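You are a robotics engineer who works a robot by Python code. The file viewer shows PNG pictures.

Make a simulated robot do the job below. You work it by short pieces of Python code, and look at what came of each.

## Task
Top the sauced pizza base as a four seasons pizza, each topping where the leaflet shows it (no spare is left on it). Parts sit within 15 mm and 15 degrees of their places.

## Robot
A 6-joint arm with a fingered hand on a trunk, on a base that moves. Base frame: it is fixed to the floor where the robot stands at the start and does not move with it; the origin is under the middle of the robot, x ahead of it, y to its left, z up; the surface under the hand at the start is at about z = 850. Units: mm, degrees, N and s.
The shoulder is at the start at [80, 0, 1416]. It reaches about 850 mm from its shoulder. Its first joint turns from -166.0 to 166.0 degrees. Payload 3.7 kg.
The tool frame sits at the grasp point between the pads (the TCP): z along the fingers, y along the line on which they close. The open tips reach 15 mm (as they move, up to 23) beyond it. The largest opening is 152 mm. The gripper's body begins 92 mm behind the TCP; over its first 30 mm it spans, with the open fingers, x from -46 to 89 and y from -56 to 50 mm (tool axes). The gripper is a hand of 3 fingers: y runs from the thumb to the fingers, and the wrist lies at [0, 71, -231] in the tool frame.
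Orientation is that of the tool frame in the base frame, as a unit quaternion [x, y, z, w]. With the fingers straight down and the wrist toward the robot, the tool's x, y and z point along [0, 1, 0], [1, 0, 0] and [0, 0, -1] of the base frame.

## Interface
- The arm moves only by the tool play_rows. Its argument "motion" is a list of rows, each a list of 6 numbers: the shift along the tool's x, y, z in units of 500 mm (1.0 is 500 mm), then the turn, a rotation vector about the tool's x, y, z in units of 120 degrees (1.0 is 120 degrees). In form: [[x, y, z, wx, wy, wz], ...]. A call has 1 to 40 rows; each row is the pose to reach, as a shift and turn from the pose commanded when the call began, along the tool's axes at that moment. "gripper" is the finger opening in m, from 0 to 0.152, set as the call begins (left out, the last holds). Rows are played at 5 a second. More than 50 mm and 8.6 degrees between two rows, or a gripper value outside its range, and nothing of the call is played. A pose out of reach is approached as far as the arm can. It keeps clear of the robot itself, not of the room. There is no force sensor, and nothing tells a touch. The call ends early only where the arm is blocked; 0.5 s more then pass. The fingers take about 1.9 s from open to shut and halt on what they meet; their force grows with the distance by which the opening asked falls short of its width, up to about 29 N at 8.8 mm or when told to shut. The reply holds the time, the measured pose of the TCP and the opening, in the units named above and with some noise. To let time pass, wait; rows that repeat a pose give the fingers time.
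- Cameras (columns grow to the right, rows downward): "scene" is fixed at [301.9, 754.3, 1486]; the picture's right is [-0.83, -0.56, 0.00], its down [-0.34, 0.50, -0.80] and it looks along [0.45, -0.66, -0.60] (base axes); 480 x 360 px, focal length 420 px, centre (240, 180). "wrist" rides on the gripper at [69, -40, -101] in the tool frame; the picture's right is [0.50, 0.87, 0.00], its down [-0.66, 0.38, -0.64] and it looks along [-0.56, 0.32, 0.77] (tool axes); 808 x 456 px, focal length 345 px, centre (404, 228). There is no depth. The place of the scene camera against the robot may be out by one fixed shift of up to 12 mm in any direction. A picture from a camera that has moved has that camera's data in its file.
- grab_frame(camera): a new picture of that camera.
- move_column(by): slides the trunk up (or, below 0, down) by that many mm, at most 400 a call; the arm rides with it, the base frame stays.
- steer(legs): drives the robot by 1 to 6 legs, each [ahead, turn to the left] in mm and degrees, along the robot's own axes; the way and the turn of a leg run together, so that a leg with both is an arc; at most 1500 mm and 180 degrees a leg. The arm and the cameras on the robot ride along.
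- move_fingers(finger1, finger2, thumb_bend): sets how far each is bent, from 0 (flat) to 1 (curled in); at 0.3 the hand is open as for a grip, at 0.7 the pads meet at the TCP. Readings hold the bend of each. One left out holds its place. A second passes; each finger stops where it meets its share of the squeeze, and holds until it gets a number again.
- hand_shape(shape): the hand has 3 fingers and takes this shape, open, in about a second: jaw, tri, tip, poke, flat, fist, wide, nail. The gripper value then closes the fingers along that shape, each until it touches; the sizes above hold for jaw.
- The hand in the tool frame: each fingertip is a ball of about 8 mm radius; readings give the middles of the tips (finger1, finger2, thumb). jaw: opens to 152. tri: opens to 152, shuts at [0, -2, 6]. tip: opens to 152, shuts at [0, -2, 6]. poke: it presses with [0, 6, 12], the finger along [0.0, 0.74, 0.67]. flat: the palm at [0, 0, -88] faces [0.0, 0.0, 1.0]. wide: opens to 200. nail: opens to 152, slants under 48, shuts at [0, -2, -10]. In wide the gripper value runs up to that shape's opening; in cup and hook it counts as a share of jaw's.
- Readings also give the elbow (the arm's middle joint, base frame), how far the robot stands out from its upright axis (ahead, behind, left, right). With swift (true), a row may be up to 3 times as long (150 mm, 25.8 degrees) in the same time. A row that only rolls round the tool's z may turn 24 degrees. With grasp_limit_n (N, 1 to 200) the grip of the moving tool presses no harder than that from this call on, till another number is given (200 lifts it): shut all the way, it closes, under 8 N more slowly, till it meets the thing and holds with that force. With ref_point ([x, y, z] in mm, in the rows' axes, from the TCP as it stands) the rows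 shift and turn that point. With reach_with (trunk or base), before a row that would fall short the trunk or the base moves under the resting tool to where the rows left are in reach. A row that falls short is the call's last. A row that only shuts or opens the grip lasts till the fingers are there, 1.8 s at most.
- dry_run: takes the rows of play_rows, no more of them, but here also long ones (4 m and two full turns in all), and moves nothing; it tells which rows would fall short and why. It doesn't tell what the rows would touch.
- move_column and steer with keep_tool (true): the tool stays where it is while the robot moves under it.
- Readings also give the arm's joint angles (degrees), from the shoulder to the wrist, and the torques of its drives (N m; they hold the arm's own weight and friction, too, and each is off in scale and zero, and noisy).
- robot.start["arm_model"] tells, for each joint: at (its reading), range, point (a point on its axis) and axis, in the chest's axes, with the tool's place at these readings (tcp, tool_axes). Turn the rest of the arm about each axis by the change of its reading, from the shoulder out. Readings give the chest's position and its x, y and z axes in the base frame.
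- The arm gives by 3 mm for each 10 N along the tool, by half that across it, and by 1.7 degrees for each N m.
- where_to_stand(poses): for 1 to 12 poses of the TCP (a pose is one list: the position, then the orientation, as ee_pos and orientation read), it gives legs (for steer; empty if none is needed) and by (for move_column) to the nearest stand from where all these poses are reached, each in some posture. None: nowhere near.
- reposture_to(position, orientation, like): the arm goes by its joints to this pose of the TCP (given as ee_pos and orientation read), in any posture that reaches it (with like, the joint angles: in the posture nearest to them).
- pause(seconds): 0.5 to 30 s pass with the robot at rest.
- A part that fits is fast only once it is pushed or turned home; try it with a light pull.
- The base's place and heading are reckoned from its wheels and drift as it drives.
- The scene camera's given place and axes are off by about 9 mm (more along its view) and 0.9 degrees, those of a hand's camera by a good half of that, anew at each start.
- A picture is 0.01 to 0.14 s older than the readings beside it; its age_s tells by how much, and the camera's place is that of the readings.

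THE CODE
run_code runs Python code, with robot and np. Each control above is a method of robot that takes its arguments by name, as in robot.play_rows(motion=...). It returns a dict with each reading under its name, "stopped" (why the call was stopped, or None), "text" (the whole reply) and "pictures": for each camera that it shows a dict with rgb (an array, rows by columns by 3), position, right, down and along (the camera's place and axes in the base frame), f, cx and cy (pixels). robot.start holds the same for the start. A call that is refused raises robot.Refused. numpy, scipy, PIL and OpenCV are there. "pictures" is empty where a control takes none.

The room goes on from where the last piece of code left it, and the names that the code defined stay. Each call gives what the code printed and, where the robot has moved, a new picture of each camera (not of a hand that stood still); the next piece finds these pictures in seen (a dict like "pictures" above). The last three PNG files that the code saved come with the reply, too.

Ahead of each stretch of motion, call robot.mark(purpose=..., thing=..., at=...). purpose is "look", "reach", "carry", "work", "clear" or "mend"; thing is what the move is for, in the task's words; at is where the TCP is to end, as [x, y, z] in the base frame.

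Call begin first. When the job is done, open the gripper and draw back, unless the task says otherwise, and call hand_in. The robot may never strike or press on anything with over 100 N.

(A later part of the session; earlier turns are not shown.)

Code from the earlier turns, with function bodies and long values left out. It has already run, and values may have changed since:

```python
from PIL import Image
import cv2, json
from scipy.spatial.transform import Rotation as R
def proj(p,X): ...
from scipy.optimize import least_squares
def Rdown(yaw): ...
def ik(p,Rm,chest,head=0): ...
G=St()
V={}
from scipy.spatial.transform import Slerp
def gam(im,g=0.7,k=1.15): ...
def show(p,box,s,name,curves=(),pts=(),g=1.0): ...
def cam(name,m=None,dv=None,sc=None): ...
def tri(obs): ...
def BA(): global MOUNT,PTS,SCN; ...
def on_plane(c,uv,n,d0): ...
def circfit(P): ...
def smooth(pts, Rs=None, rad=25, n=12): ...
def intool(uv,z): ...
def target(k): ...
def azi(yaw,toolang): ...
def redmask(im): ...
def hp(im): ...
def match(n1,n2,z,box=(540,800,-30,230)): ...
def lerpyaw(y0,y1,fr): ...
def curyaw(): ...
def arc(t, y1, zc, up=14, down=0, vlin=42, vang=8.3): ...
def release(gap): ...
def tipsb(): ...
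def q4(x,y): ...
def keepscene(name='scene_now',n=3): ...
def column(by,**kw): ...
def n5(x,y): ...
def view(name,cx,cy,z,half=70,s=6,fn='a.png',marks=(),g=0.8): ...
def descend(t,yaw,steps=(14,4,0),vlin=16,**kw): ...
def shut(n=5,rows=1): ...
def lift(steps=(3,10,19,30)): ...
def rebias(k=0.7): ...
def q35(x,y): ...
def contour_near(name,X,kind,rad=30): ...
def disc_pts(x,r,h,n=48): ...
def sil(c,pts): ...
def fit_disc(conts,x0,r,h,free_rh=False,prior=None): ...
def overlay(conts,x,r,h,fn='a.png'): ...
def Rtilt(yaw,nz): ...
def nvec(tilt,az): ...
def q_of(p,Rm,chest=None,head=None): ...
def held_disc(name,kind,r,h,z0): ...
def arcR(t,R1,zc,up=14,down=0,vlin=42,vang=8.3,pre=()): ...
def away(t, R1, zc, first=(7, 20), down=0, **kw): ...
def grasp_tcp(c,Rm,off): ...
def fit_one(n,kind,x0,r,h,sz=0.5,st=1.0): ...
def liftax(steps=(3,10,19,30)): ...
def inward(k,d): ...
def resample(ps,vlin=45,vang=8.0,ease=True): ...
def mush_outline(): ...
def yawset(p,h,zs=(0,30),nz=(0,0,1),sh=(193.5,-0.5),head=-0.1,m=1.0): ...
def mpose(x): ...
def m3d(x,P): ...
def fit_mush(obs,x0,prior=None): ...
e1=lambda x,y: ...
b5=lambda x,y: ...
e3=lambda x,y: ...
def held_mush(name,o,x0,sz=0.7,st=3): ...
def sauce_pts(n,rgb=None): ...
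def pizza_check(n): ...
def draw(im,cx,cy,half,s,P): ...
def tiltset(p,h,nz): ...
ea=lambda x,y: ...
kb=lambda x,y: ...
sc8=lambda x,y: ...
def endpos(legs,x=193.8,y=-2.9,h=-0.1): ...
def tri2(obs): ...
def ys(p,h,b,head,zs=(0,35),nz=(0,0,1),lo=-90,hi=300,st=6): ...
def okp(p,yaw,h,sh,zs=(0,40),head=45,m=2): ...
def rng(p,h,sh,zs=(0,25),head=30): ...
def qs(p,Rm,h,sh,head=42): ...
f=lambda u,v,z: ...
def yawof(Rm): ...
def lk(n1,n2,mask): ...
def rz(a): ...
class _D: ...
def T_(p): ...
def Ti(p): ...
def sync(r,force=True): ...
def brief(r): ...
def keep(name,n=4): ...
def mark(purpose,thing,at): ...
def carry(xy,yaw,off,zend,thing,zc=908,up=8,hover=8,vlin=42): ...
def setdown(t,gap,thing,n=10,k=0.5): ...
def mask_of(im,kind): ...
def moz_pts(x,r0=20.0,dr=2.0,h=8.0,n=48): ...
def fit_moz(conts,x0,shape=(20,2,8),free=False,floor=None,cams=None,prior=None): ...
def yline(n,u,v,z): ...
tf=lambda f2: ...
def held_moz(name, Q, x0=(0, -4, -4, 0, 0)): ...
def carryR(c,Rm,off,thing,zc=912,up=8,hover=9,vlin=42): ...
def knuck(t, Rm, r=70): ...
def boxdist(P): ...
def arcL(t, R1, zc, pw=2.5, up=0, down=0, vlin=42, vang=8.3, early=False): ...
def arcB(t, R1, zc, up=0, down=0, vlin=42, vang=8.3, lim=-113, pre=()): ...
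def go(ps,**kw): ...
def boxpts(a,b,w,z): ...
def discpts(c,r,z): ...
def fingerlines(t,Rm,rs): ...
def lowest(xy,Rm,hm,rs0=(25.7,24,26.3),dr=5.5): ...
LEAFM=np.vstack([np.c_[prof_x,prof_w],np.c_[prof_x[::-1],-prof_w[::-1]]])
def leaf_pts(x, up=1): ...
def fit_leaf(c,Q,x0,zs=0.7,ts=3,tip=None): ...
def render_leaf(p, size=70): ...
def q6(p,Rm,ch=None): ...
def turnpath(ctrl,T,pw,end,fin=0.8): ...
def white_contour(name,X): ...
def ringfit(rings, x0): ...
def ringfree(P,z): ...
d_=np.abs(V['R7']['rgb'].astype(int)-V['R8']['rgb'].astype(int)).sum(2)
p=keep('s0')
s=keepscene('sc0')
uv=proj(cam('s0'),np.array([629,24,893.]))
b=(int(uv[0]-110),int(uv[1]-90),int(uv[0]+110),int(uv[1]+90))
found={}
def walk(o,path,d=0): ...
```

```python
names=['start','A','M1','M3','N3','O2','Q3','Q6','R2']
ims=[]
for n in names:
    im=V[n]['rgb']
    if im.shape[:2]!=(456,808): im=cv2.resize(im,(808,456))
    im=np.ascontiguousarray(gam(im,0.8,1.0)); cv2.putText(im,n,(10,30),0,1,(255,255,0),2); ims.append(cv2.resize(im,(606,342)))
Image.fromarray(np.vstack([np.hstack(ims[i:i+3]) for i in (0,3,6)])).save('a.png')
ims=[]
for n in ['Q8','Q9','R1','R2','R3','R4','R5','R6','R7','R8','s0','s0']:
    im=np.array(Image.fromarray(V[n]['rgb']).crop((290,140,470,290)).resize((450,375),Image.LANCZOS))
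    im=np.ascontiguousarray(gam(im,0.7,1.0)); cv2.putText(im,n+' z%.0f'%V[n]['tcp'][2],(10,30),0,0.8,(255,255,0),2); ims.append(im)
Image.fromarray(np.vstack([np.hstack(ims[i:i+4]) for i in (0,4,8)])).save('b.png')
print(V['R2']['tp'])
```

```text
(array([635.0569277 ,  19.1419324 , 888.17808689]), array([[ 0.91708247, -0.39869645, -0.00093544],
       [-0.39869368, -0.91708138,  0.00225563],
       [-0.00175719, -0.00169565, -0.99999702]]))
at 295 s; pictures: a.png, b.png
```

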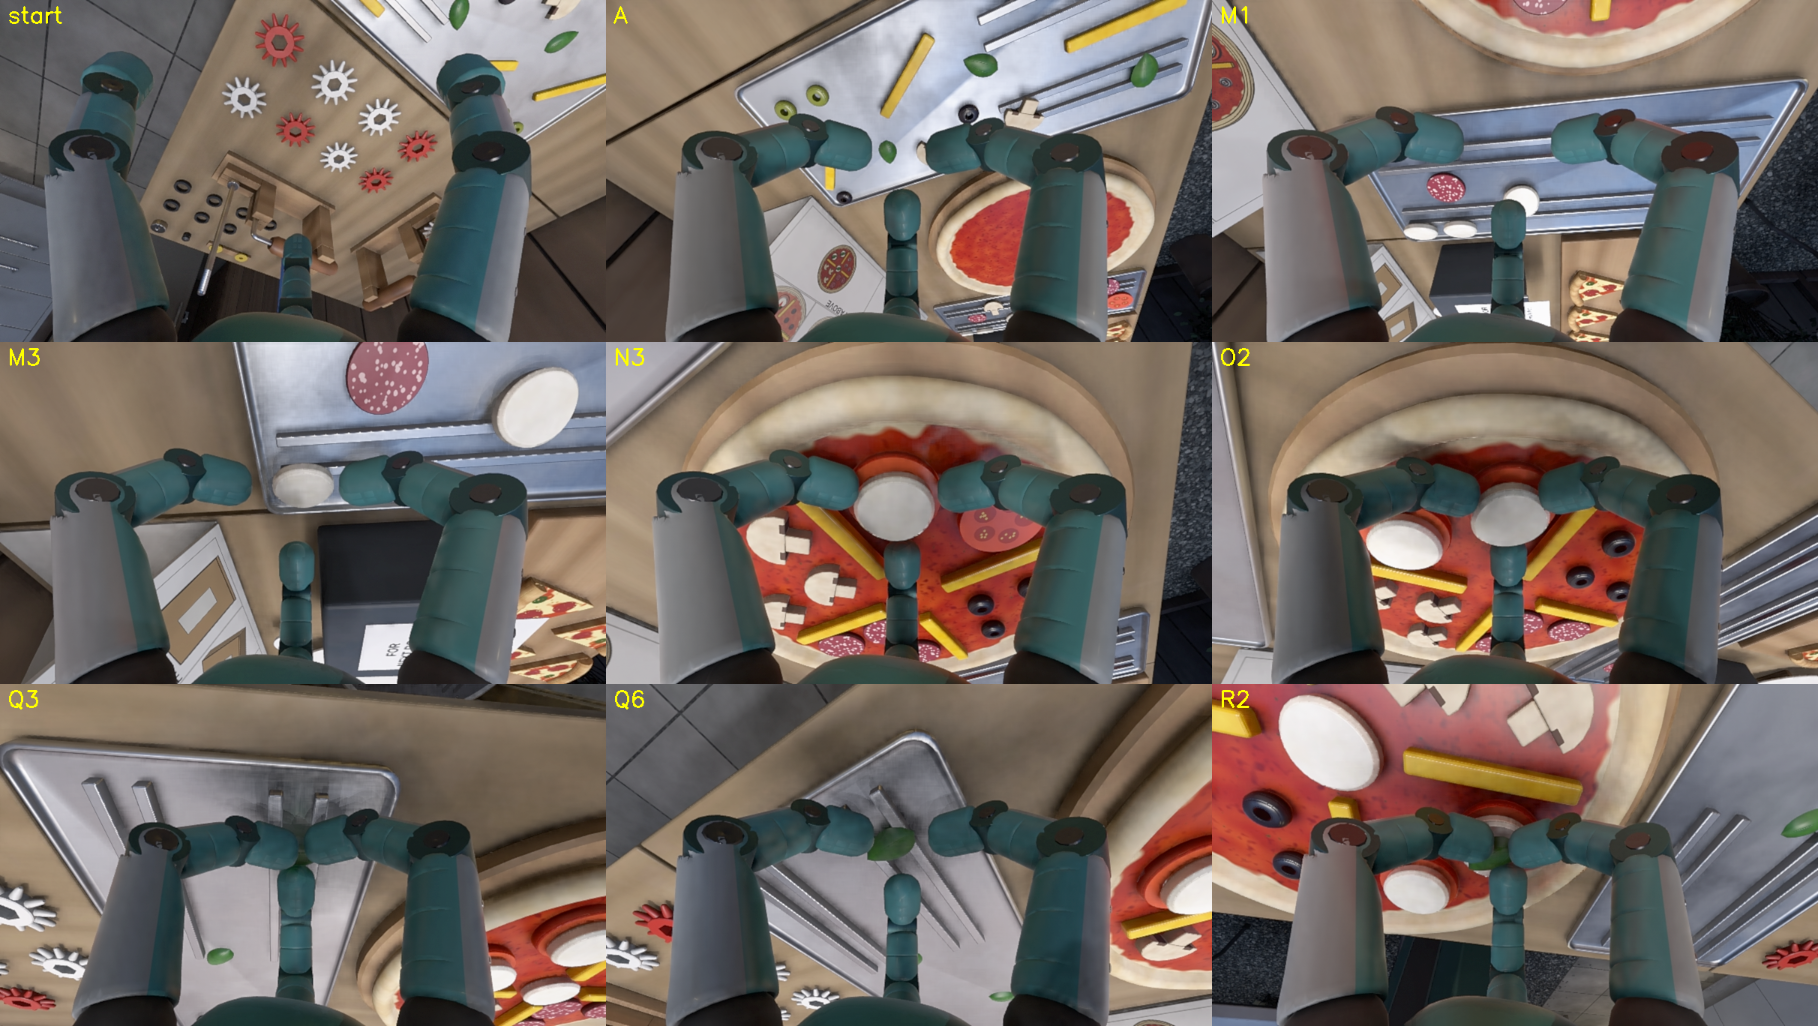

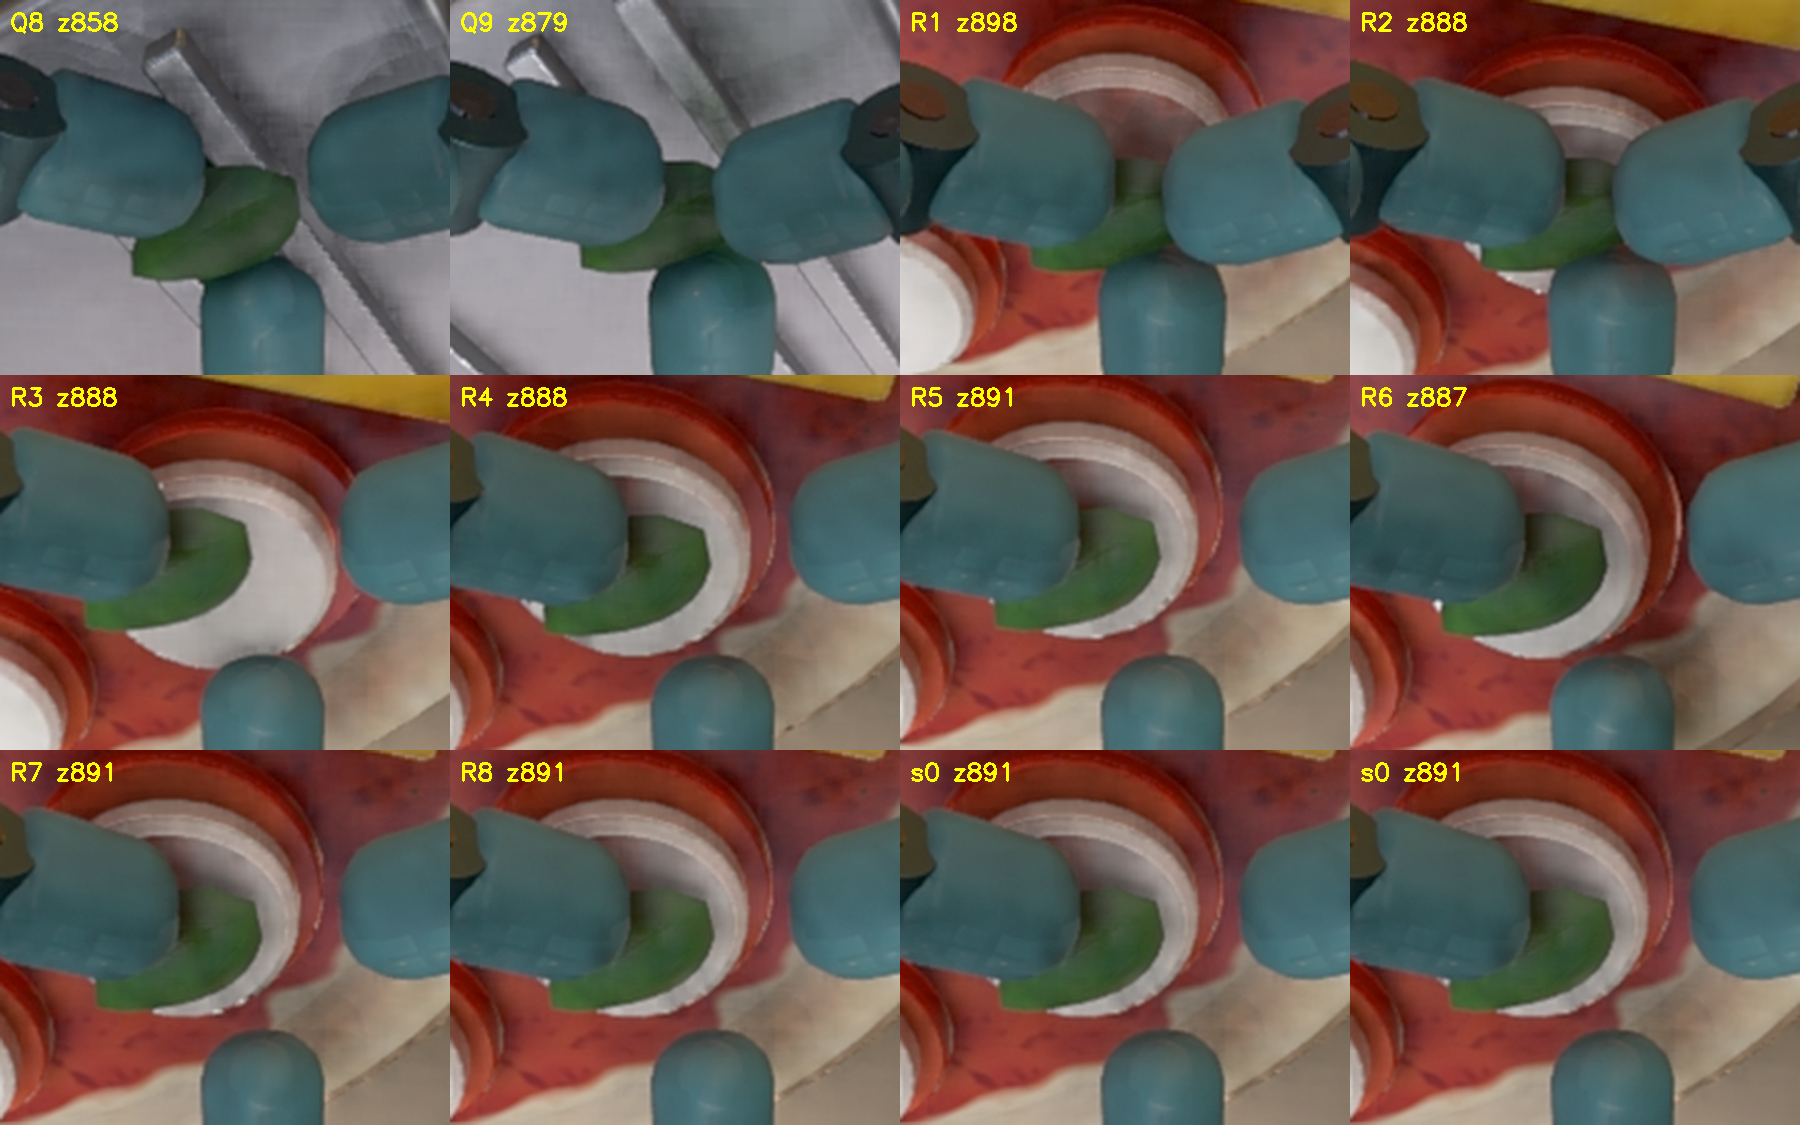

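```python
ty=G.R[:,1].copy(); ty[2]=0
p0=G.p.copy()
ps=[(p0+ty*5+[0,0,3],G.R.copy()),(p0+ty*11+[0,0,5],G.R.copy()),(p0+ty*12+[0,0,6],G.R.copy())]
print([q_of(*p).round(0) for p in ps])
mark('mend','basil leaf',ps[-1][0])
r=go(ps,gripper=54)
p=keep('s1'); print(tipsb().round(1))
show(p,(230,110,530,330),4,'a.png',g=0.7)
```

```text
Traceback (most recent call last):
  File "code205", line 4, in <module>
    print([q_of(*p).round(0) for p in ps])
           ^^^^^^^^^^^^^^
AttributeError: 'list' object has no attribute 'round'. Did you mean: 'count'?
at 295 s; pictures: none, as the robot has not moved
```

```python
print([np.round(q_of(*p)) for p in ps])
mark('mend','basil leaf',ps[-1][0])
r=go(ps,gripper=54)
p=keep('s1'); print(tipsb().round(1))
show(p,(230,110,530,330),4,'a.png',g=0.7)
```

```text
[array([ 108.,   13.,   80.,   36., -112.,   66.]), array([ 109.,   13.,   80.,   36., -113.,   66.]), array([ 109.,   13.,   80.,   36., -113.,   66.])]
t 295.8 stopped None pos [625.   -1.8 896.8] yaw -113.5 z [-0.    -0.002 -1.   ] gap 53.1 bend [0.59, 0.59, 0.47] 
   tips [[29.7, 17.7, -5.8], [-29.9, 16.6, -6.1], [-0.5, -35.7, -5.9]] q [108.6, 13.2, 0.0, 80.1, 35.8, -113.1, 65.7] chest [ 341.3  184.6 1471. ]
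   err [ 0.6 -0.4  1.2] 0.3 deg
[[645.2 -29.8 902.6]
 [590.9  -5.1 902.9]
 [638.8  31.2 902.6]]
at 296 s; pictures: scene, wrist, a.png
```

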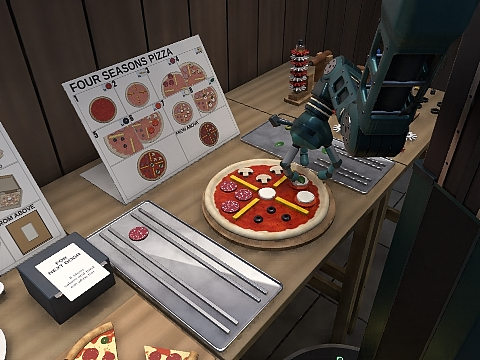

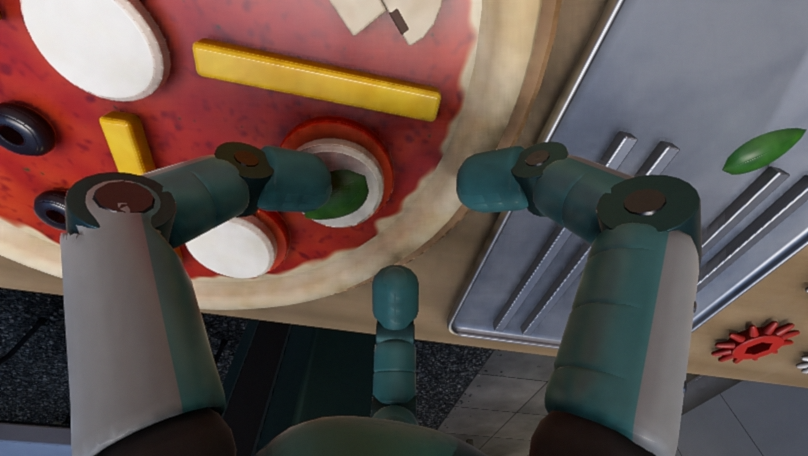

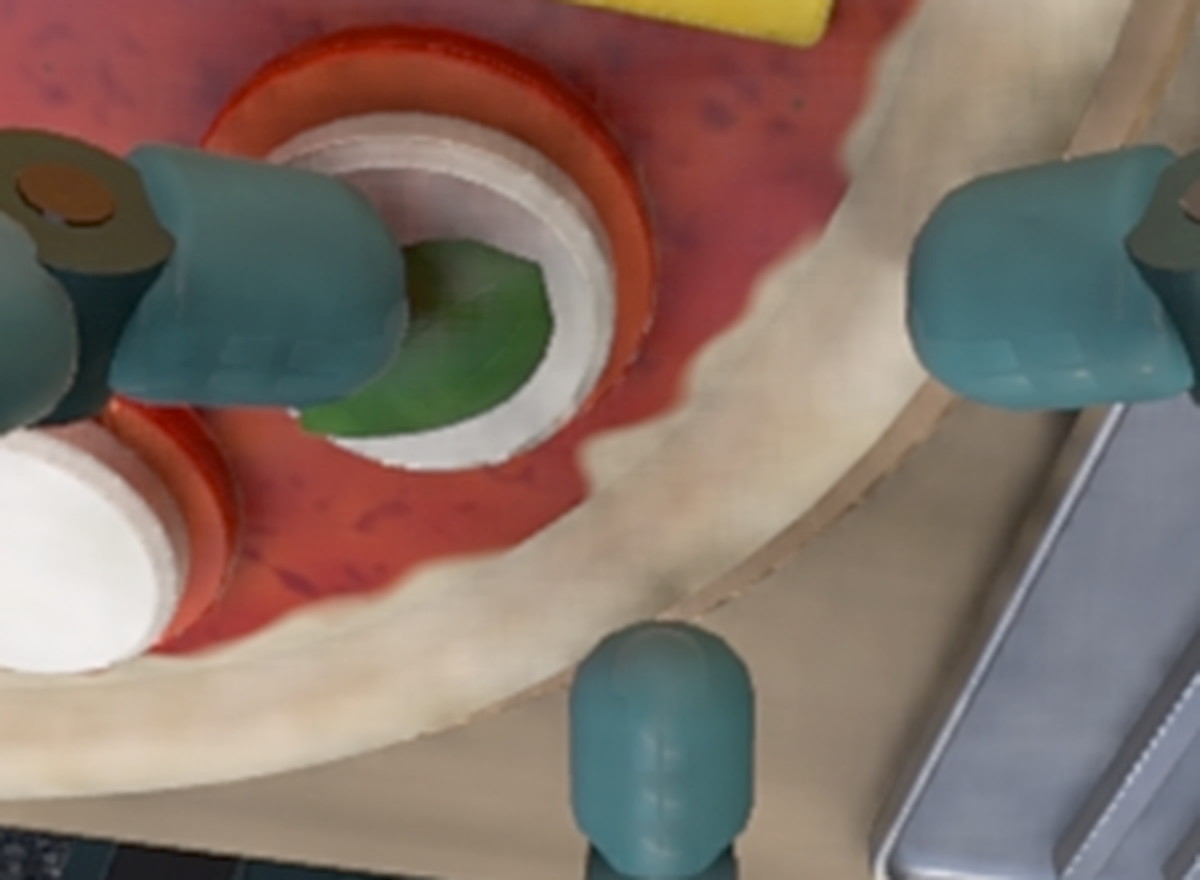

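```python
def leaf_edge(name,box,excl):
    im=V[name]['rgb'].astype(float)
    S=4
    sub=cv2.resize(im[box[1]:box[3],box[0]:box[2]],None,fx=S,fy=S,interpolation=cv2.INTER_CUBIC)
    gi=(sub[...,1]-sub[...,2])/(sub.sum(2)+10); gr=(sub[...,1]-sub[...,0])/(sub.sum(2)+10)
    m=((gi>0.075)&(gr>0.0)).astype(np.uint8)
    m=cv2.morphologyEx(m,cv2.MORPH_OPEN,np.ones((3,3),np.uint8))
    cs,_=cv2.findContours(m,cv2.RETR_EXTERNAL,cv2.CHAIN_APPROX_NONE); b=max(cs,key=cv2.contourArea)
    hull=cv2.convexHull(b); P=b[:,0,:].astype(float)
    P=np.array([q for q in P if abs(cv2.pointPolygonTest(hull,(q[0],q[1]),True))<1.5])
    P=(P+.5)/S+box[:2]
    return P[~excl(P)][::3]
res={}
ims=[]
for n,box,ex in [('s0',(320,185,405,255),lambda P:(P[:,0]<366)&(P[:,1]<234)),('s1',(295,160,380,230),lambda P:(P[:,0]<337)&(P[:,1]<213))]:
    Q=leaf_edge(n,np.array(box),ex); c=cam(n)
    for z0 in (891,893,895):
        x,sd=fit_leaf(c,Q,[629,24,z0,133,0,0],zs=0.5,ts=30); print(n,z0,x.round(1),round(sd,2))
    P=leaf_pts(x); show(V[n],(box[0]-20,box[1]-20,box[2]+20,box[3]+20),7,'t.png',curves=[proj(c,P[:24])],pts=Q[::3],g=0.7); ims.append(np.array(Image.open('t.png')))
Image.fromarray(np.hstack(ims)).save('a.png')
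s=keepscene('sc1'); show(s,(270,155,335,205),14,'b.png',g=0.8)
```

```text
s0 891 [625.7  22.6 891.  131.8  -7.5  -4. ] 0.17
s0 893 [627.3  22.5 893.  133.5  -5.4  -5. ] 0.16
s0 895 [628.8  22.5 895.  135.1  -3.3  -5.8] 0.16
s1 891 [627.4  23.  891.  133.7  -3.1  -2.9] 0.15
s1 893 [628.8  22.8 893.  134.8  -1.4  -3.9] 0.15
s1 895 [630.2  22.6 895.  135.7   0.2  -4.8] 0.16
at 296 s; pictures: t.png, a.png, b.png
```

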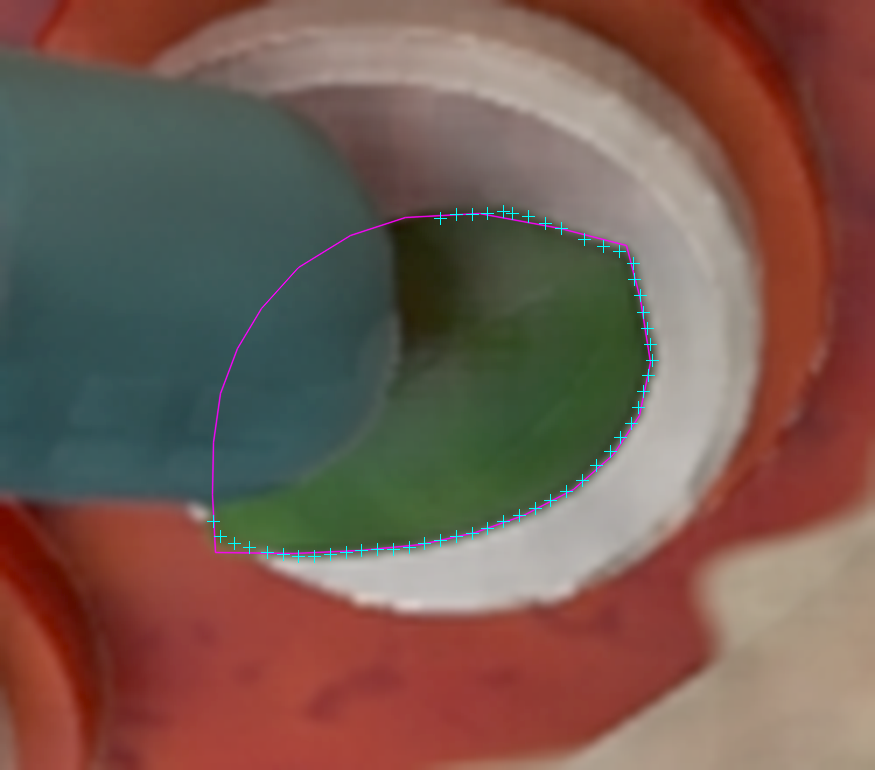

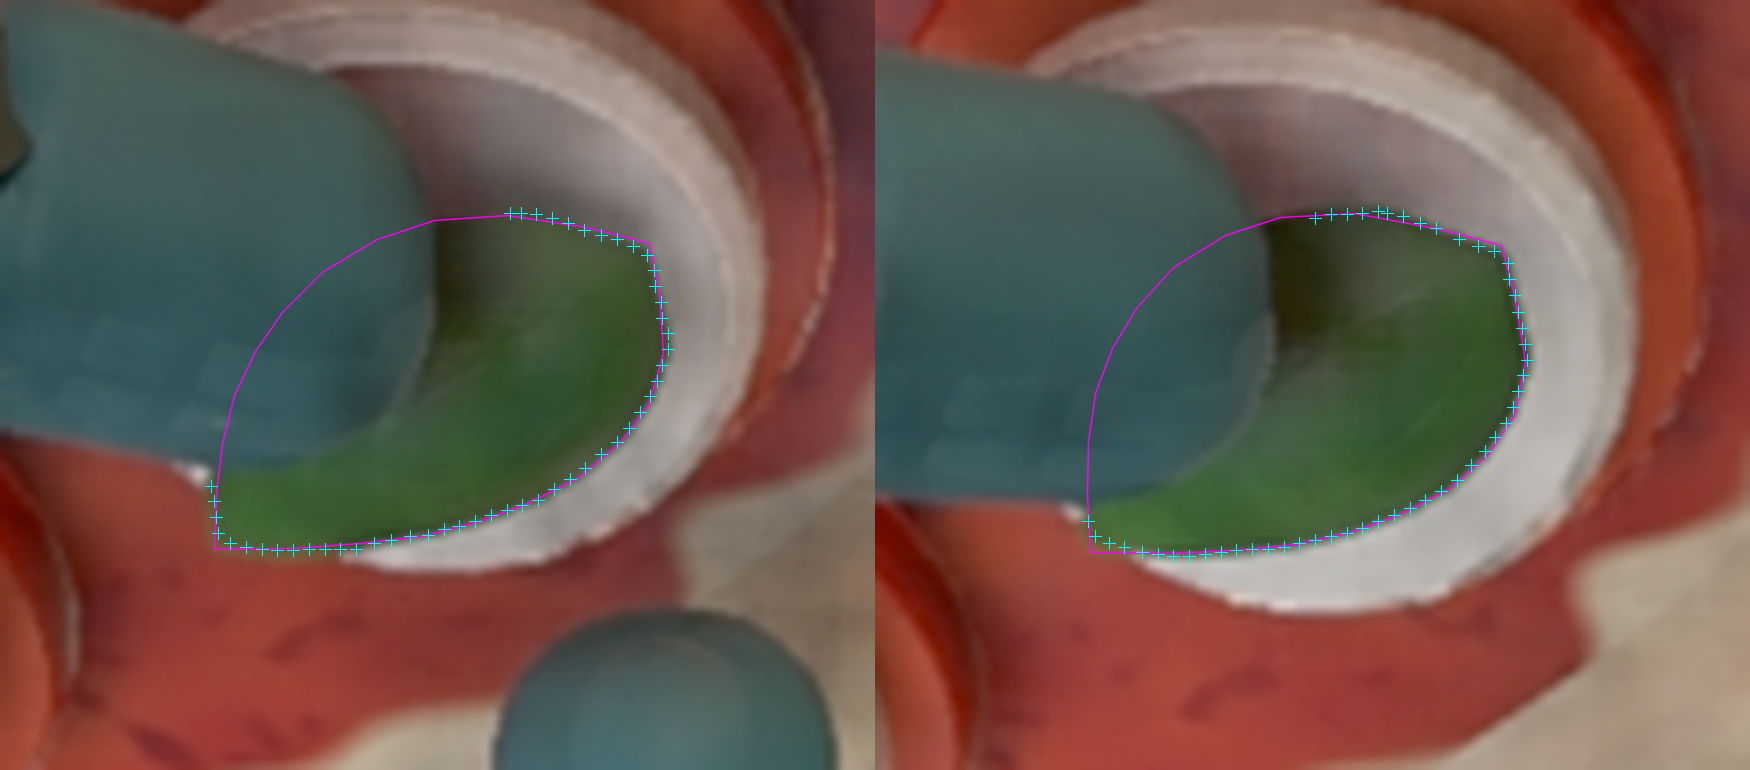

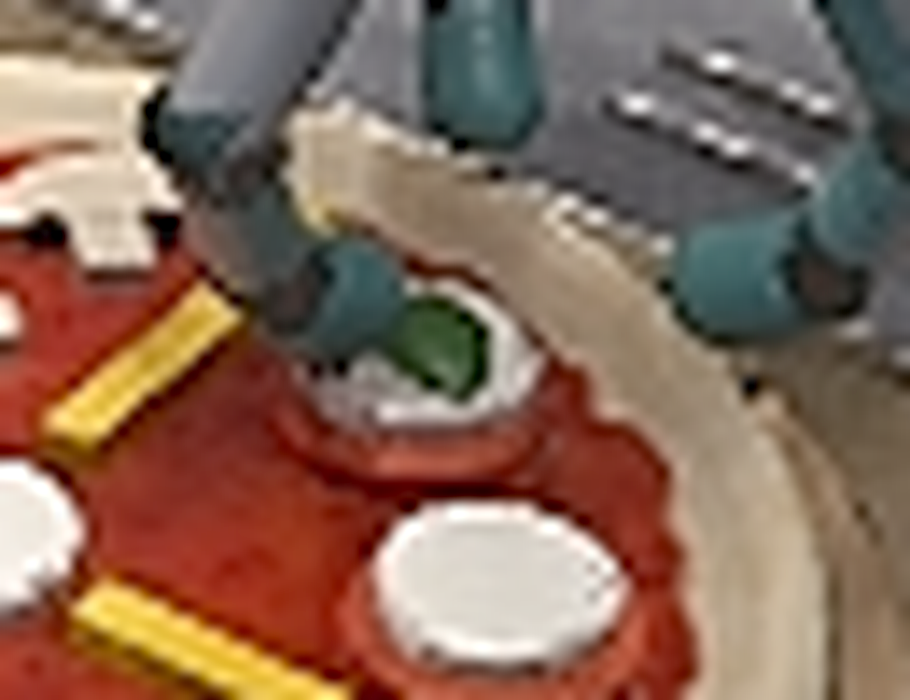

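```python
def pose_for_thumb(th,yaw,gap,tz):
    Rm=Rdown(yaw); return np.array(th)-Rm@np.array([-0.5,-(gap/2+8.6),tz]),Rm
bias=G.p-G.mp
tp,R1=pose_for_thumb([638.0,32.0,901.5],-118.5,65.5,2)
tp=tp+bias; p0=G.p.copy(); Rs=Slerp([0,1],R.from_matrix([G.R,R1]))
ps=[(p0+(tp-p0)*np.array([a,a,b]),Rs(a).as_matrix()) for a,b in ((0.7,0.8),(1,1))]
print(tp,[np.round(q_of(*p)) for p in ps])
mark('mend','basil leaf',ps[-1][0])
r=go(ps,gripper=66)
p=keep('s2'); print(tipsb().round(1))
show(p,(210,90,510,310),4,'a.png',g=0.7)
```

```text
[618.0652213   -4.20226684 902.33657506] [array([ 110.,   12.,   82.,   37., -113.,   69.]), array([ 110.,   12.,   83.,   37., -113.,   70.])]
t 296.7 stopped None pos [618.5  -4.5 902.7] yaw -118.3 z [-0.002 -0.001 -1.   ] gap 64.1 bend [0.54, 0.54, 0.48] 
   tips [[36.6, 20.7, 1.6], [-35.4, 19.7, 2.2], [0.4, -41.2, 2.0]] q [110.1, 12.2, 0.0, 83.1, 37.2, -112.7, 69.7] chest [ 341.3  184.6 1471. ]
   err [ 0.4 -0.3  0.4] 0.2 deg
[[640.9 -40.1 901.1]
 [578.   -5.  900.6]
 [638.4  31.6 900.6]]
at 297 s; pictures: scene, wrist, a.png
```

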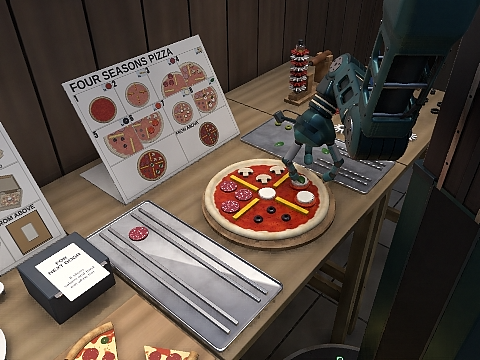

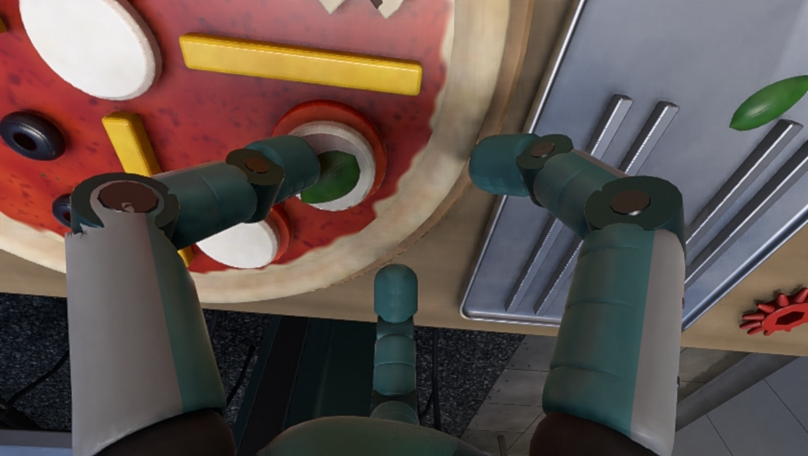

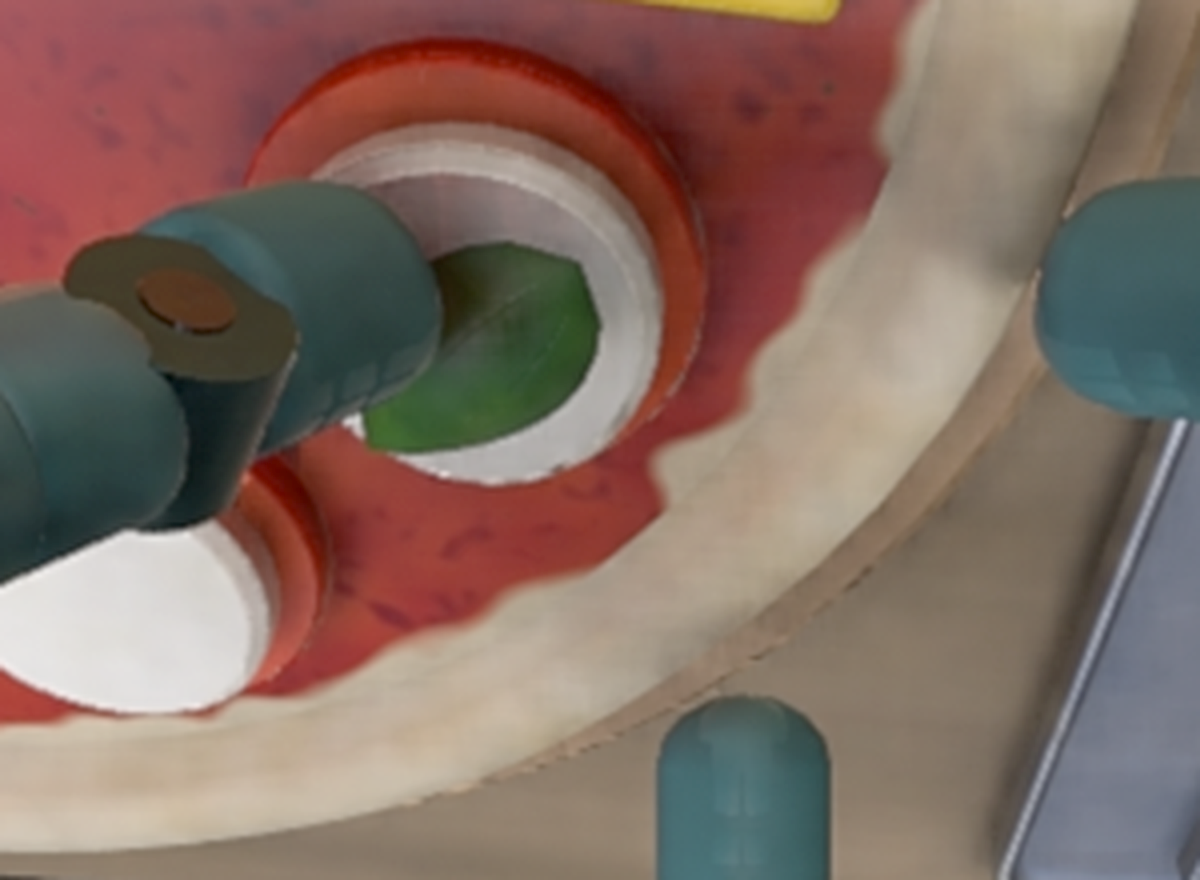

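```python
n='s2'; box=(290,140,372,212)
Q=leaf_edge(n,np.array(box),lambda P:(P[:,0]<323)&(P[:,1]<195)); c=cam(n)
for z0 in (889,891,893):
    x,sd=fit_leaf(c,Q,[629,24,z0,133,0,0],zs=0.5,ts=30); print(n,z0,x.round(1),round(sd,2))
x,sd=fit_leaf(c,Q,[629,24,890.5,133,0,0],zs=0.5,ts=2); print(x.round(1),sd)
P=leaf_pts(x); show(V[n],(box[0]-20,box[1]-20,box[2]+20,box[3]+20),7,'a.png',curves=[proj(c,P[:24])],pts=Q[::3],g=0.7)
s=keepscene('sc2'); show(s,(270,155,335,205),14,'b.png',g=0.8)
view('s2',650,-170,856,half=45,s=8,fn='c.png')
```

```text
s2 889 [625.8  23.7 889.  132.6  -5.5  -2.3] 0.15
s2 891 [627.1  23.4 891.  133.7  -3.6  -3.6] 0.15
s2 893 [628.3  23.  893.  134.6  -1.9  -4.9] 0.16
[626.8  23.5 890.5 133.5  -2.9  -1.2] 0.20696570206182976
at 297 s; pictures: a.png, b.png, c.png
```

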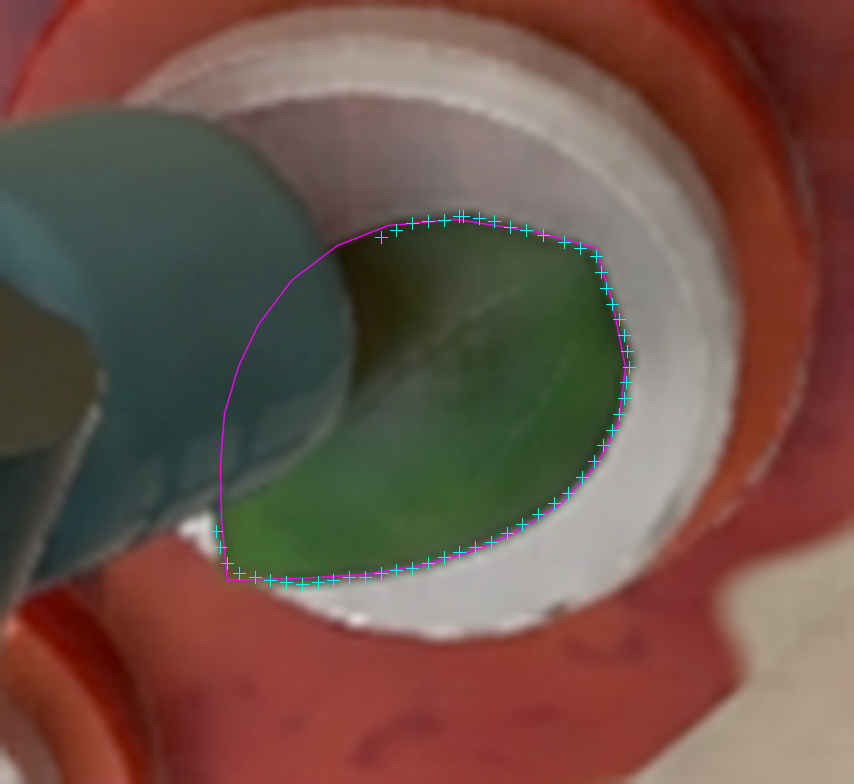

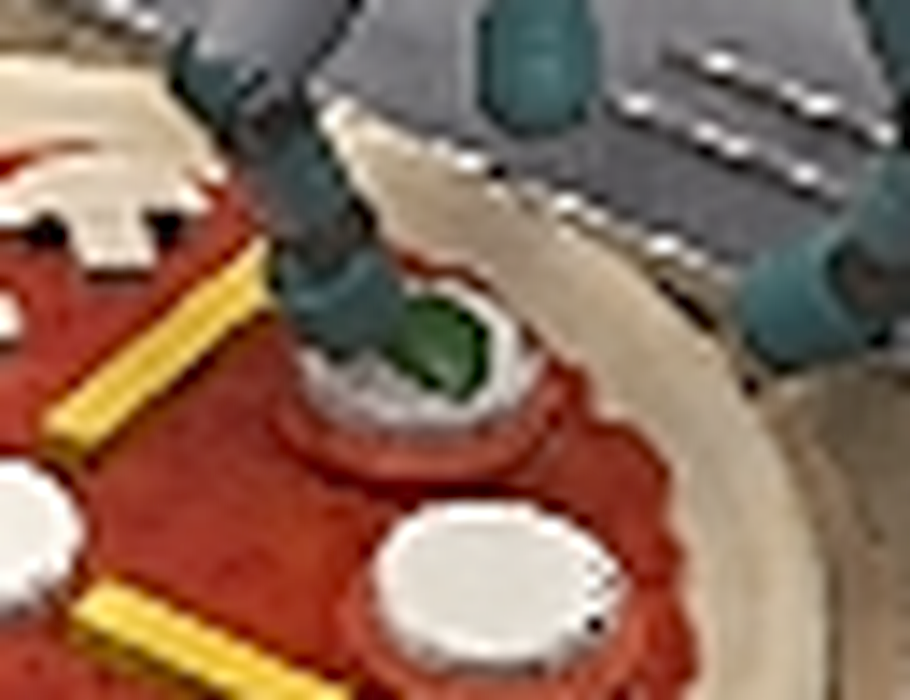

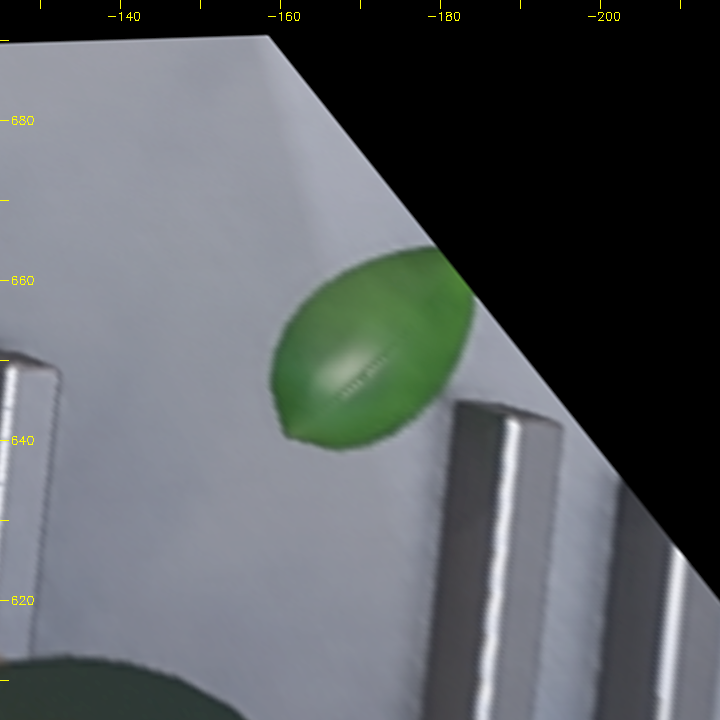

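```python
from scipy.optimize import minimize
POLY=LEAFM[np.r_[0:12,13:23]].astype(np.float32)
def sd_leaf(q): return -cv2.pointPolygonTest(POLY.reshape(-1,1,2),(float(q[0]),float(q[1])),True)
def fitr(theta,d,x0=(0,0,18)):
    # theta: angle of one finger from the leaf's tip direction; returns hand centre in leaf frame and r
    a=np.radians(theta+np.array([0,120,240])); U=np.c_[np.cos(a),np.sin(a)]
    s=least_squares(lambda x:[sd_leaf(x[:2]+x[2]*u)-d for u in U],x0,diff_step=1e-3,x_scale=1.0) 
    return s.x,s.cost
for th in range(0,120,10):
    x,c_=fitr(th,6.25,(0.5,0.5,18)); x2,_=fitr(th,4.5,(0.5,0.5,17)); print(th,x.round(1),round(c_,3),'gap',round(2*(x[2]-8),1),'| d4.5',x2.round(1),round(2*(x2[2]-8),1))
for n,box in [('s0',(730,135,808,205)),('s1',(710,115,808,190))]:
    im=V[n]['rgb']; Q=contour_near(n,np.array([650,-173,856.]),'green')
    x,sd=fit_leaf(cam(n),Q,[650,-173,855.5,-44,0,0],zs=0.3,ts=2); print(n,x.round(1),round(sd,2))
for yw in (-110,-120,-130,-140):
    print(yw,[None if q_of(np.array([649,-174,z]),Rdown(yw)) is None else np.round(q_of(np.array([649,-174,z]),Rdown(yw))) for z in (852,890)])
for yw in (-125,-135,-141,-150,-160):
    print('centre',yw,[None if q_of(np.array([673.5,102,z]),Rdown(yw)) is None else np.round(q_of(np.array([673.5,102,z]),Rdown(yw))) for z in (882,905)])
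```

```text
0 [ 3.9  0.  18.7] 0.0 gap 21.3 | d4.5 [ 4.   0.  16.8] 17.5
10 [ 2.6  1.1 18.5] 0.0 gap 21.1 | d4.5 [ 2.3  1.  16.6] 17.3
20 [ 0.2  1.4 18.1] 0.0 gap 20.2 | d4.5 [ 0.1  1.3 16.3] 16.5
30 [-1.5  1.4 17.8] 0.0 gap 19.5 | d4.5 [-1.6  1.3 16. ] 15.9
40 [-2.7  1.2 17.5] 0.0 gap 19.1 | d4.5 [-2.7  1.1 15.7] 15.5
50 [-4.   0.7 17.6] 0.0 gap 19.2 | d4.5 [-4.   0.7 15.8] 15.6
60 [-4.9 -0.  17.7] 0.0 gap 19.4 | d4.5 [-4.9  0.  15.9] 15.8
70 [-4.  -0.7 17.6] 0.0 gap 19.2 | d4.5 [-4.  -0.7 15.8] 15.6
80 [-2.7 -1.2 17.5] 0.0 gap 19.1 | d4.5 [-2.7 -1.1 15.7] 15.5
90 [-1.5 -1.4 17.8] 0.0 gap 19.5 | d4.5 [-1.6 -1.3 16. ] 15.9
100 [ 0.2 -1.4 18.1] 0.0 gap 20.2 | d4.5 [ 0.1 -1.3 16.3] 16.5
110 [ 2.6 -1.1 18.5] 0.0 gap 21.1 | d4.5 [ 2.3 -1.  16.6] 17.3
s0 [ 652.5 -172.8  855.5  -44.4   -1.9    1.5] 0.2
s1 [ 652.5 -173.   855.5  -42.2   -2.4    1.8] 0.19
-110 [None, None]
-120 [None, None]
-130 [None, None]
-140 [None, None]
centre -125 [array([ 92.,   3.,  90.,  40., -96.,  88.]), array([  92.,    3.,   95.,   40., -100.,   92.])]
centre -135 [array([ 92.,   1.,  93.,  40., -90.,  96.]), array([ 92.,   1.,  98.,  40., -93.,  99.])]
centre -141 [array([ 92.,  -0.,  94.,  39., -86., 101.]), array([ 92.,  -0.,  99.,  39., -90., 104.])]
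centre -150 [array([ 91.,  -2.,  96.,  38., -80., 109.]), array([ 91.,  -2., 101.,  37., -84., 112.])]
centre -160 [array([ 90.,  -4.,  98.,  35., -74., 118.]), array([ 90.,  -4., 103.,  34., -78., 121.])]
at 297 s; pictures: none, as the robot has not moved
```

```python
print([ (j.get('range') if isinstance(j,dict) else j) for j in (robot.start['arm_model']['joints'] if 'joints' in robot.start['arm_model'] else [])] or robot.start['arm_model'])
for yw in range(-240,130,15):
    s=ik(np.array([650,-174,852.]),Rdown(yw),G.chest,G.head)
    s2=ik(np.array([650,-174,885.]),Rdown(yw),G.chest,G.head)
    f=lambda s: None if s is None else np.round(s[0] if s[0][5]<0 else s[1]).astype(int).tolist()
    print(yw,f(s),f(s2), q_of(np.array([650,-174,852.]),Rdown(yw)) is not None)
```

```text
{'at': [29.53, 77.83, 0.0, 2.29, -20.44, -114.94, -32.37], 'range': [[-164.0, 164.0], [-66.0, 124.0], [0.0, 0.0], [2.0, 147.0], [-164.0, 164.0], [-115.0, 55.0], [-172.0, 172.0]], 'point': [[79.9, 0.2, 98.3], [79.9, 0.2, 0.1], [167.0, -49.2, -21.5], [376.6, -168.0, -37.6], [443.2, -205.7, -86.5], [595.7, -292.1, -117.0], [550.6, -292.0, -170.6]], 'axis': [[0.0, -0.0001, -1.0], [-0.493, -0.8701, 0.0001], [0.0, 0.0, 0.0], [-0.493, -0.8701, 0.0001], [0.8572, -0.4857, -0.1715], [-0.4098, -0.8448, 0.3442], [-0.6444, 0.001, -0.7647]], 'slides': [False, False, False, False, False, False, False], 'tcp': [524.5, -291.8, -347.5], 'tool_axes': [[0.0004, 1.0, 0.001], [1.0, -0.0004, -0.0021], [-0.0021, 0.001, -1.0]]}
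-240 [110, 25, 0, 51, -2, -37, -177] [110, 23, 0, 62, -2, -46, -177] True
-225 [113, 26, 0, 50, 16, -38, 155] [113, 24, 0, 62, 14, -47, 159] True
-210 [115, 28, 0, 46, 30, -43, 131] [115, 25, 0, 59, 26, -52, 137] True
-195 [117, 32, 0, 39, 39, -50, 110] [117, 28, 0, 54, 35, -59, 118] True
-180 [118, 39, 0, 26, 45, -55, 90] [118, 32, 0, 46, 40, -66, 101] True
-165 None [119, 39, 0, 34, 42, -72, 85] False
-150 None None False
-135 None None False
-120 None None False
-105 None None False
-90 None None False
-75 None None False
-60 None None False
-45 None None False
-30 None None False
-15 None None False
0 None None False
15 None None False
30 None None False
45 None [102, 40, 0, 31, -42, -72, -81] False
60 [103, 42, 0, 18, -47, -55, -84] [103, 34, 0, 44, -41, -67, -98] True
75 [104, 33, 0, 37, -41, -52, -106] [104, 29, 0, 52, -36, -60, -114] True
90 [106, 29, 0, 45, -33, -45, -126] [106, 26, 0, 58, -29, -53, -132] True
105 [108, 26, 0, 49, -20, -39, -149] [108, 24, 0, 61, -17, -48, -154] True
120 [110, 25, 0, 51, -2, -37, -177] [110, 23, 0, 62, -2, -46, -177] True
at 297 s; pictures: none, as the robot has not moved
```

```python
for d in (0,30,45,60,75,90):
    ch=G.chest-[0,0,d]
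    print('d',d)
    for nm,pp,yw in [('b2',(651,-173,852),-120),('b2',(651,-173,852),-128),('cen',(673.5,102,882),-141),('cenH',(673.5,102,905),-141),('b1',(774,-136,852),-204),('b1',(774,-136,852),-190),('t2',(590,73,888),-141),('t2H',(590,73,905),-141),('t2H',(590,73,905),-155)]:
        print('   ',nm,yw,q_of(np.array(pp,float),Rdown(yw),ch))
```

```text
d 0
    b2 -120 None
    b2 -128 None
    cen -141 [92.0, -0.0, 94.0, 39.0, -86.0, 101.0]
    cenH -141 [92.0, -0.0, 99.0, 39.0, -90.0, 104.0]
    b1 -204 None
    b1 -190 None
    t2 -141 [109.0, -6.0, 102.0, 40.0, -98.0, 89.0]
    t2H -141 [109.0, -6.0, 105.0, 41.0, -101.0, 92.0]
    t2H -155 [109.0, -9.0, 108.0, 39.0, -92.0, 102.0]
d 30
    b2 -120 None
    b2 -128 None
    cen -141 [92.0, -0.0, 101.0, 39.0, -91.0, 105.0]
    cenH -141 [92.0, 0.0, 105.0, 39.0, -95.0, 108.0]
    b1 -204 [100.0, 38.0, 35.0, 25.0, -38.0, 141.0]
    b1 -190 [102.0, 43.0, 25.0, 38.0, -41.0, 117.0]
    t2 -141 [109.0, -6.0, 108.0, 41.0, -103.0, 94.0]
    t2H -141 [109.0, -6.0, 111.0, 42.0, -106.0, 96.0]
    t2H -155 [109.0, -9.0, 114.0, 40.0, -97.0, 107.0]
d 45
    b2 -120 None
    b2 -128 None
    cen -141 [92.0, -0.0, 104.0, 39.0, -93.0, 107.0]
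    cenH -141 [92.0, 1.0, 108.0, 39.0, -97.0, 110.0]
    b1 -204 [100.0, 36.0, 43.0, 22.0, -43.0, 144.0]
    b1 -190 [102.0, 39.0, 36.0, 34.0, -48.0, 123.0]
    t2 -141 [109.0, -6.0, 111.0, 42.0, -105.0, 96.0]
    t2H -141 [109.0, -5.0, 114.0, 42.0, -108.0, 99.0]
    t2H -155 [109.0, -8.0, 117.0, 40.0, -99.0, 109.0]
d 60
    b2 -120 None
    b2 -128 None
    cen -141 [92.0, 0.0, 107.0, 39.0, -96.0, 109.0]
    cenH -141 [92.0, 1.0, 111.0, 40.0, -100.0, 113.0]
    b1 -204 [100.0, 34.0, 49.0, 21.0, -47.0, 147.0]
    b1 -190 [102.0, 37.0, 43.0, 31.0, -52.0, 127.0]
    t2 -141 [109.0, -5.0, 114.0, 42.0, -108.0, 98.0]
    t2H -141 [109.0, -5.0, 117.0, 43.0, -110.0, 101.0]
    t2H -155 [109.0, -7.0, 120.0, 40.0, -102.0, 111.0]
d 75
    b2 -120 None
    b2 -128 None
    cen -141 [92.0, 1.0, 109.0, 40.0, -98.0, 111.0]
    cenH -141 [92.0, 2.0, 113.0, 40.0, -102.0, 115.0]
    b1 -204 [100.0, 34.0, 54.0, 20.0, -51.0, 149.0]
    b1 -190 [102.0, 36.0, 49.0, 30.0, -56.0, 130.0]
    t2 -141 [109.0, -5.0, 117.0, 43.0, -110.0, 101.0]
    t2H -141 [109.0, -4.0, 120.0, 44.0, -113.0, 103.0]
    t2H -155 [109.0, -7.0, 123.0, 41.0, -104.0, 113.0]
d 90
    b2 -120 None
    b2 -128 [118.0, 48.0, 27.0, 35.0, -96.0, 60.0]
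    cen -141 [92.0, 1.0, 112.0, 40.0, -101.0, 114.0]
    cenH -141 [92.0, 3.0, 116.0, 41.0, -105.0, 117.0]
    b1 -204 [100.0, 33.0, 58.0, 19.0, -55.0, 150.0]
    b1 -190 [102.0, 35.0, 54.0, 28.0, -59.0, 132.0]
    t2 -141 [109.0, -4.0, 119.0, 44.0, -113.0, 103.0]
    t2H -141 [109.0, -3.0, 122.0, 45.0, -115.0, 106.0]
    t2H -155 [109.0, -6.0, 125.0, 42.0, -107.0, 116.0]
at 297 s; pictures: none, as the robot has not moved
```

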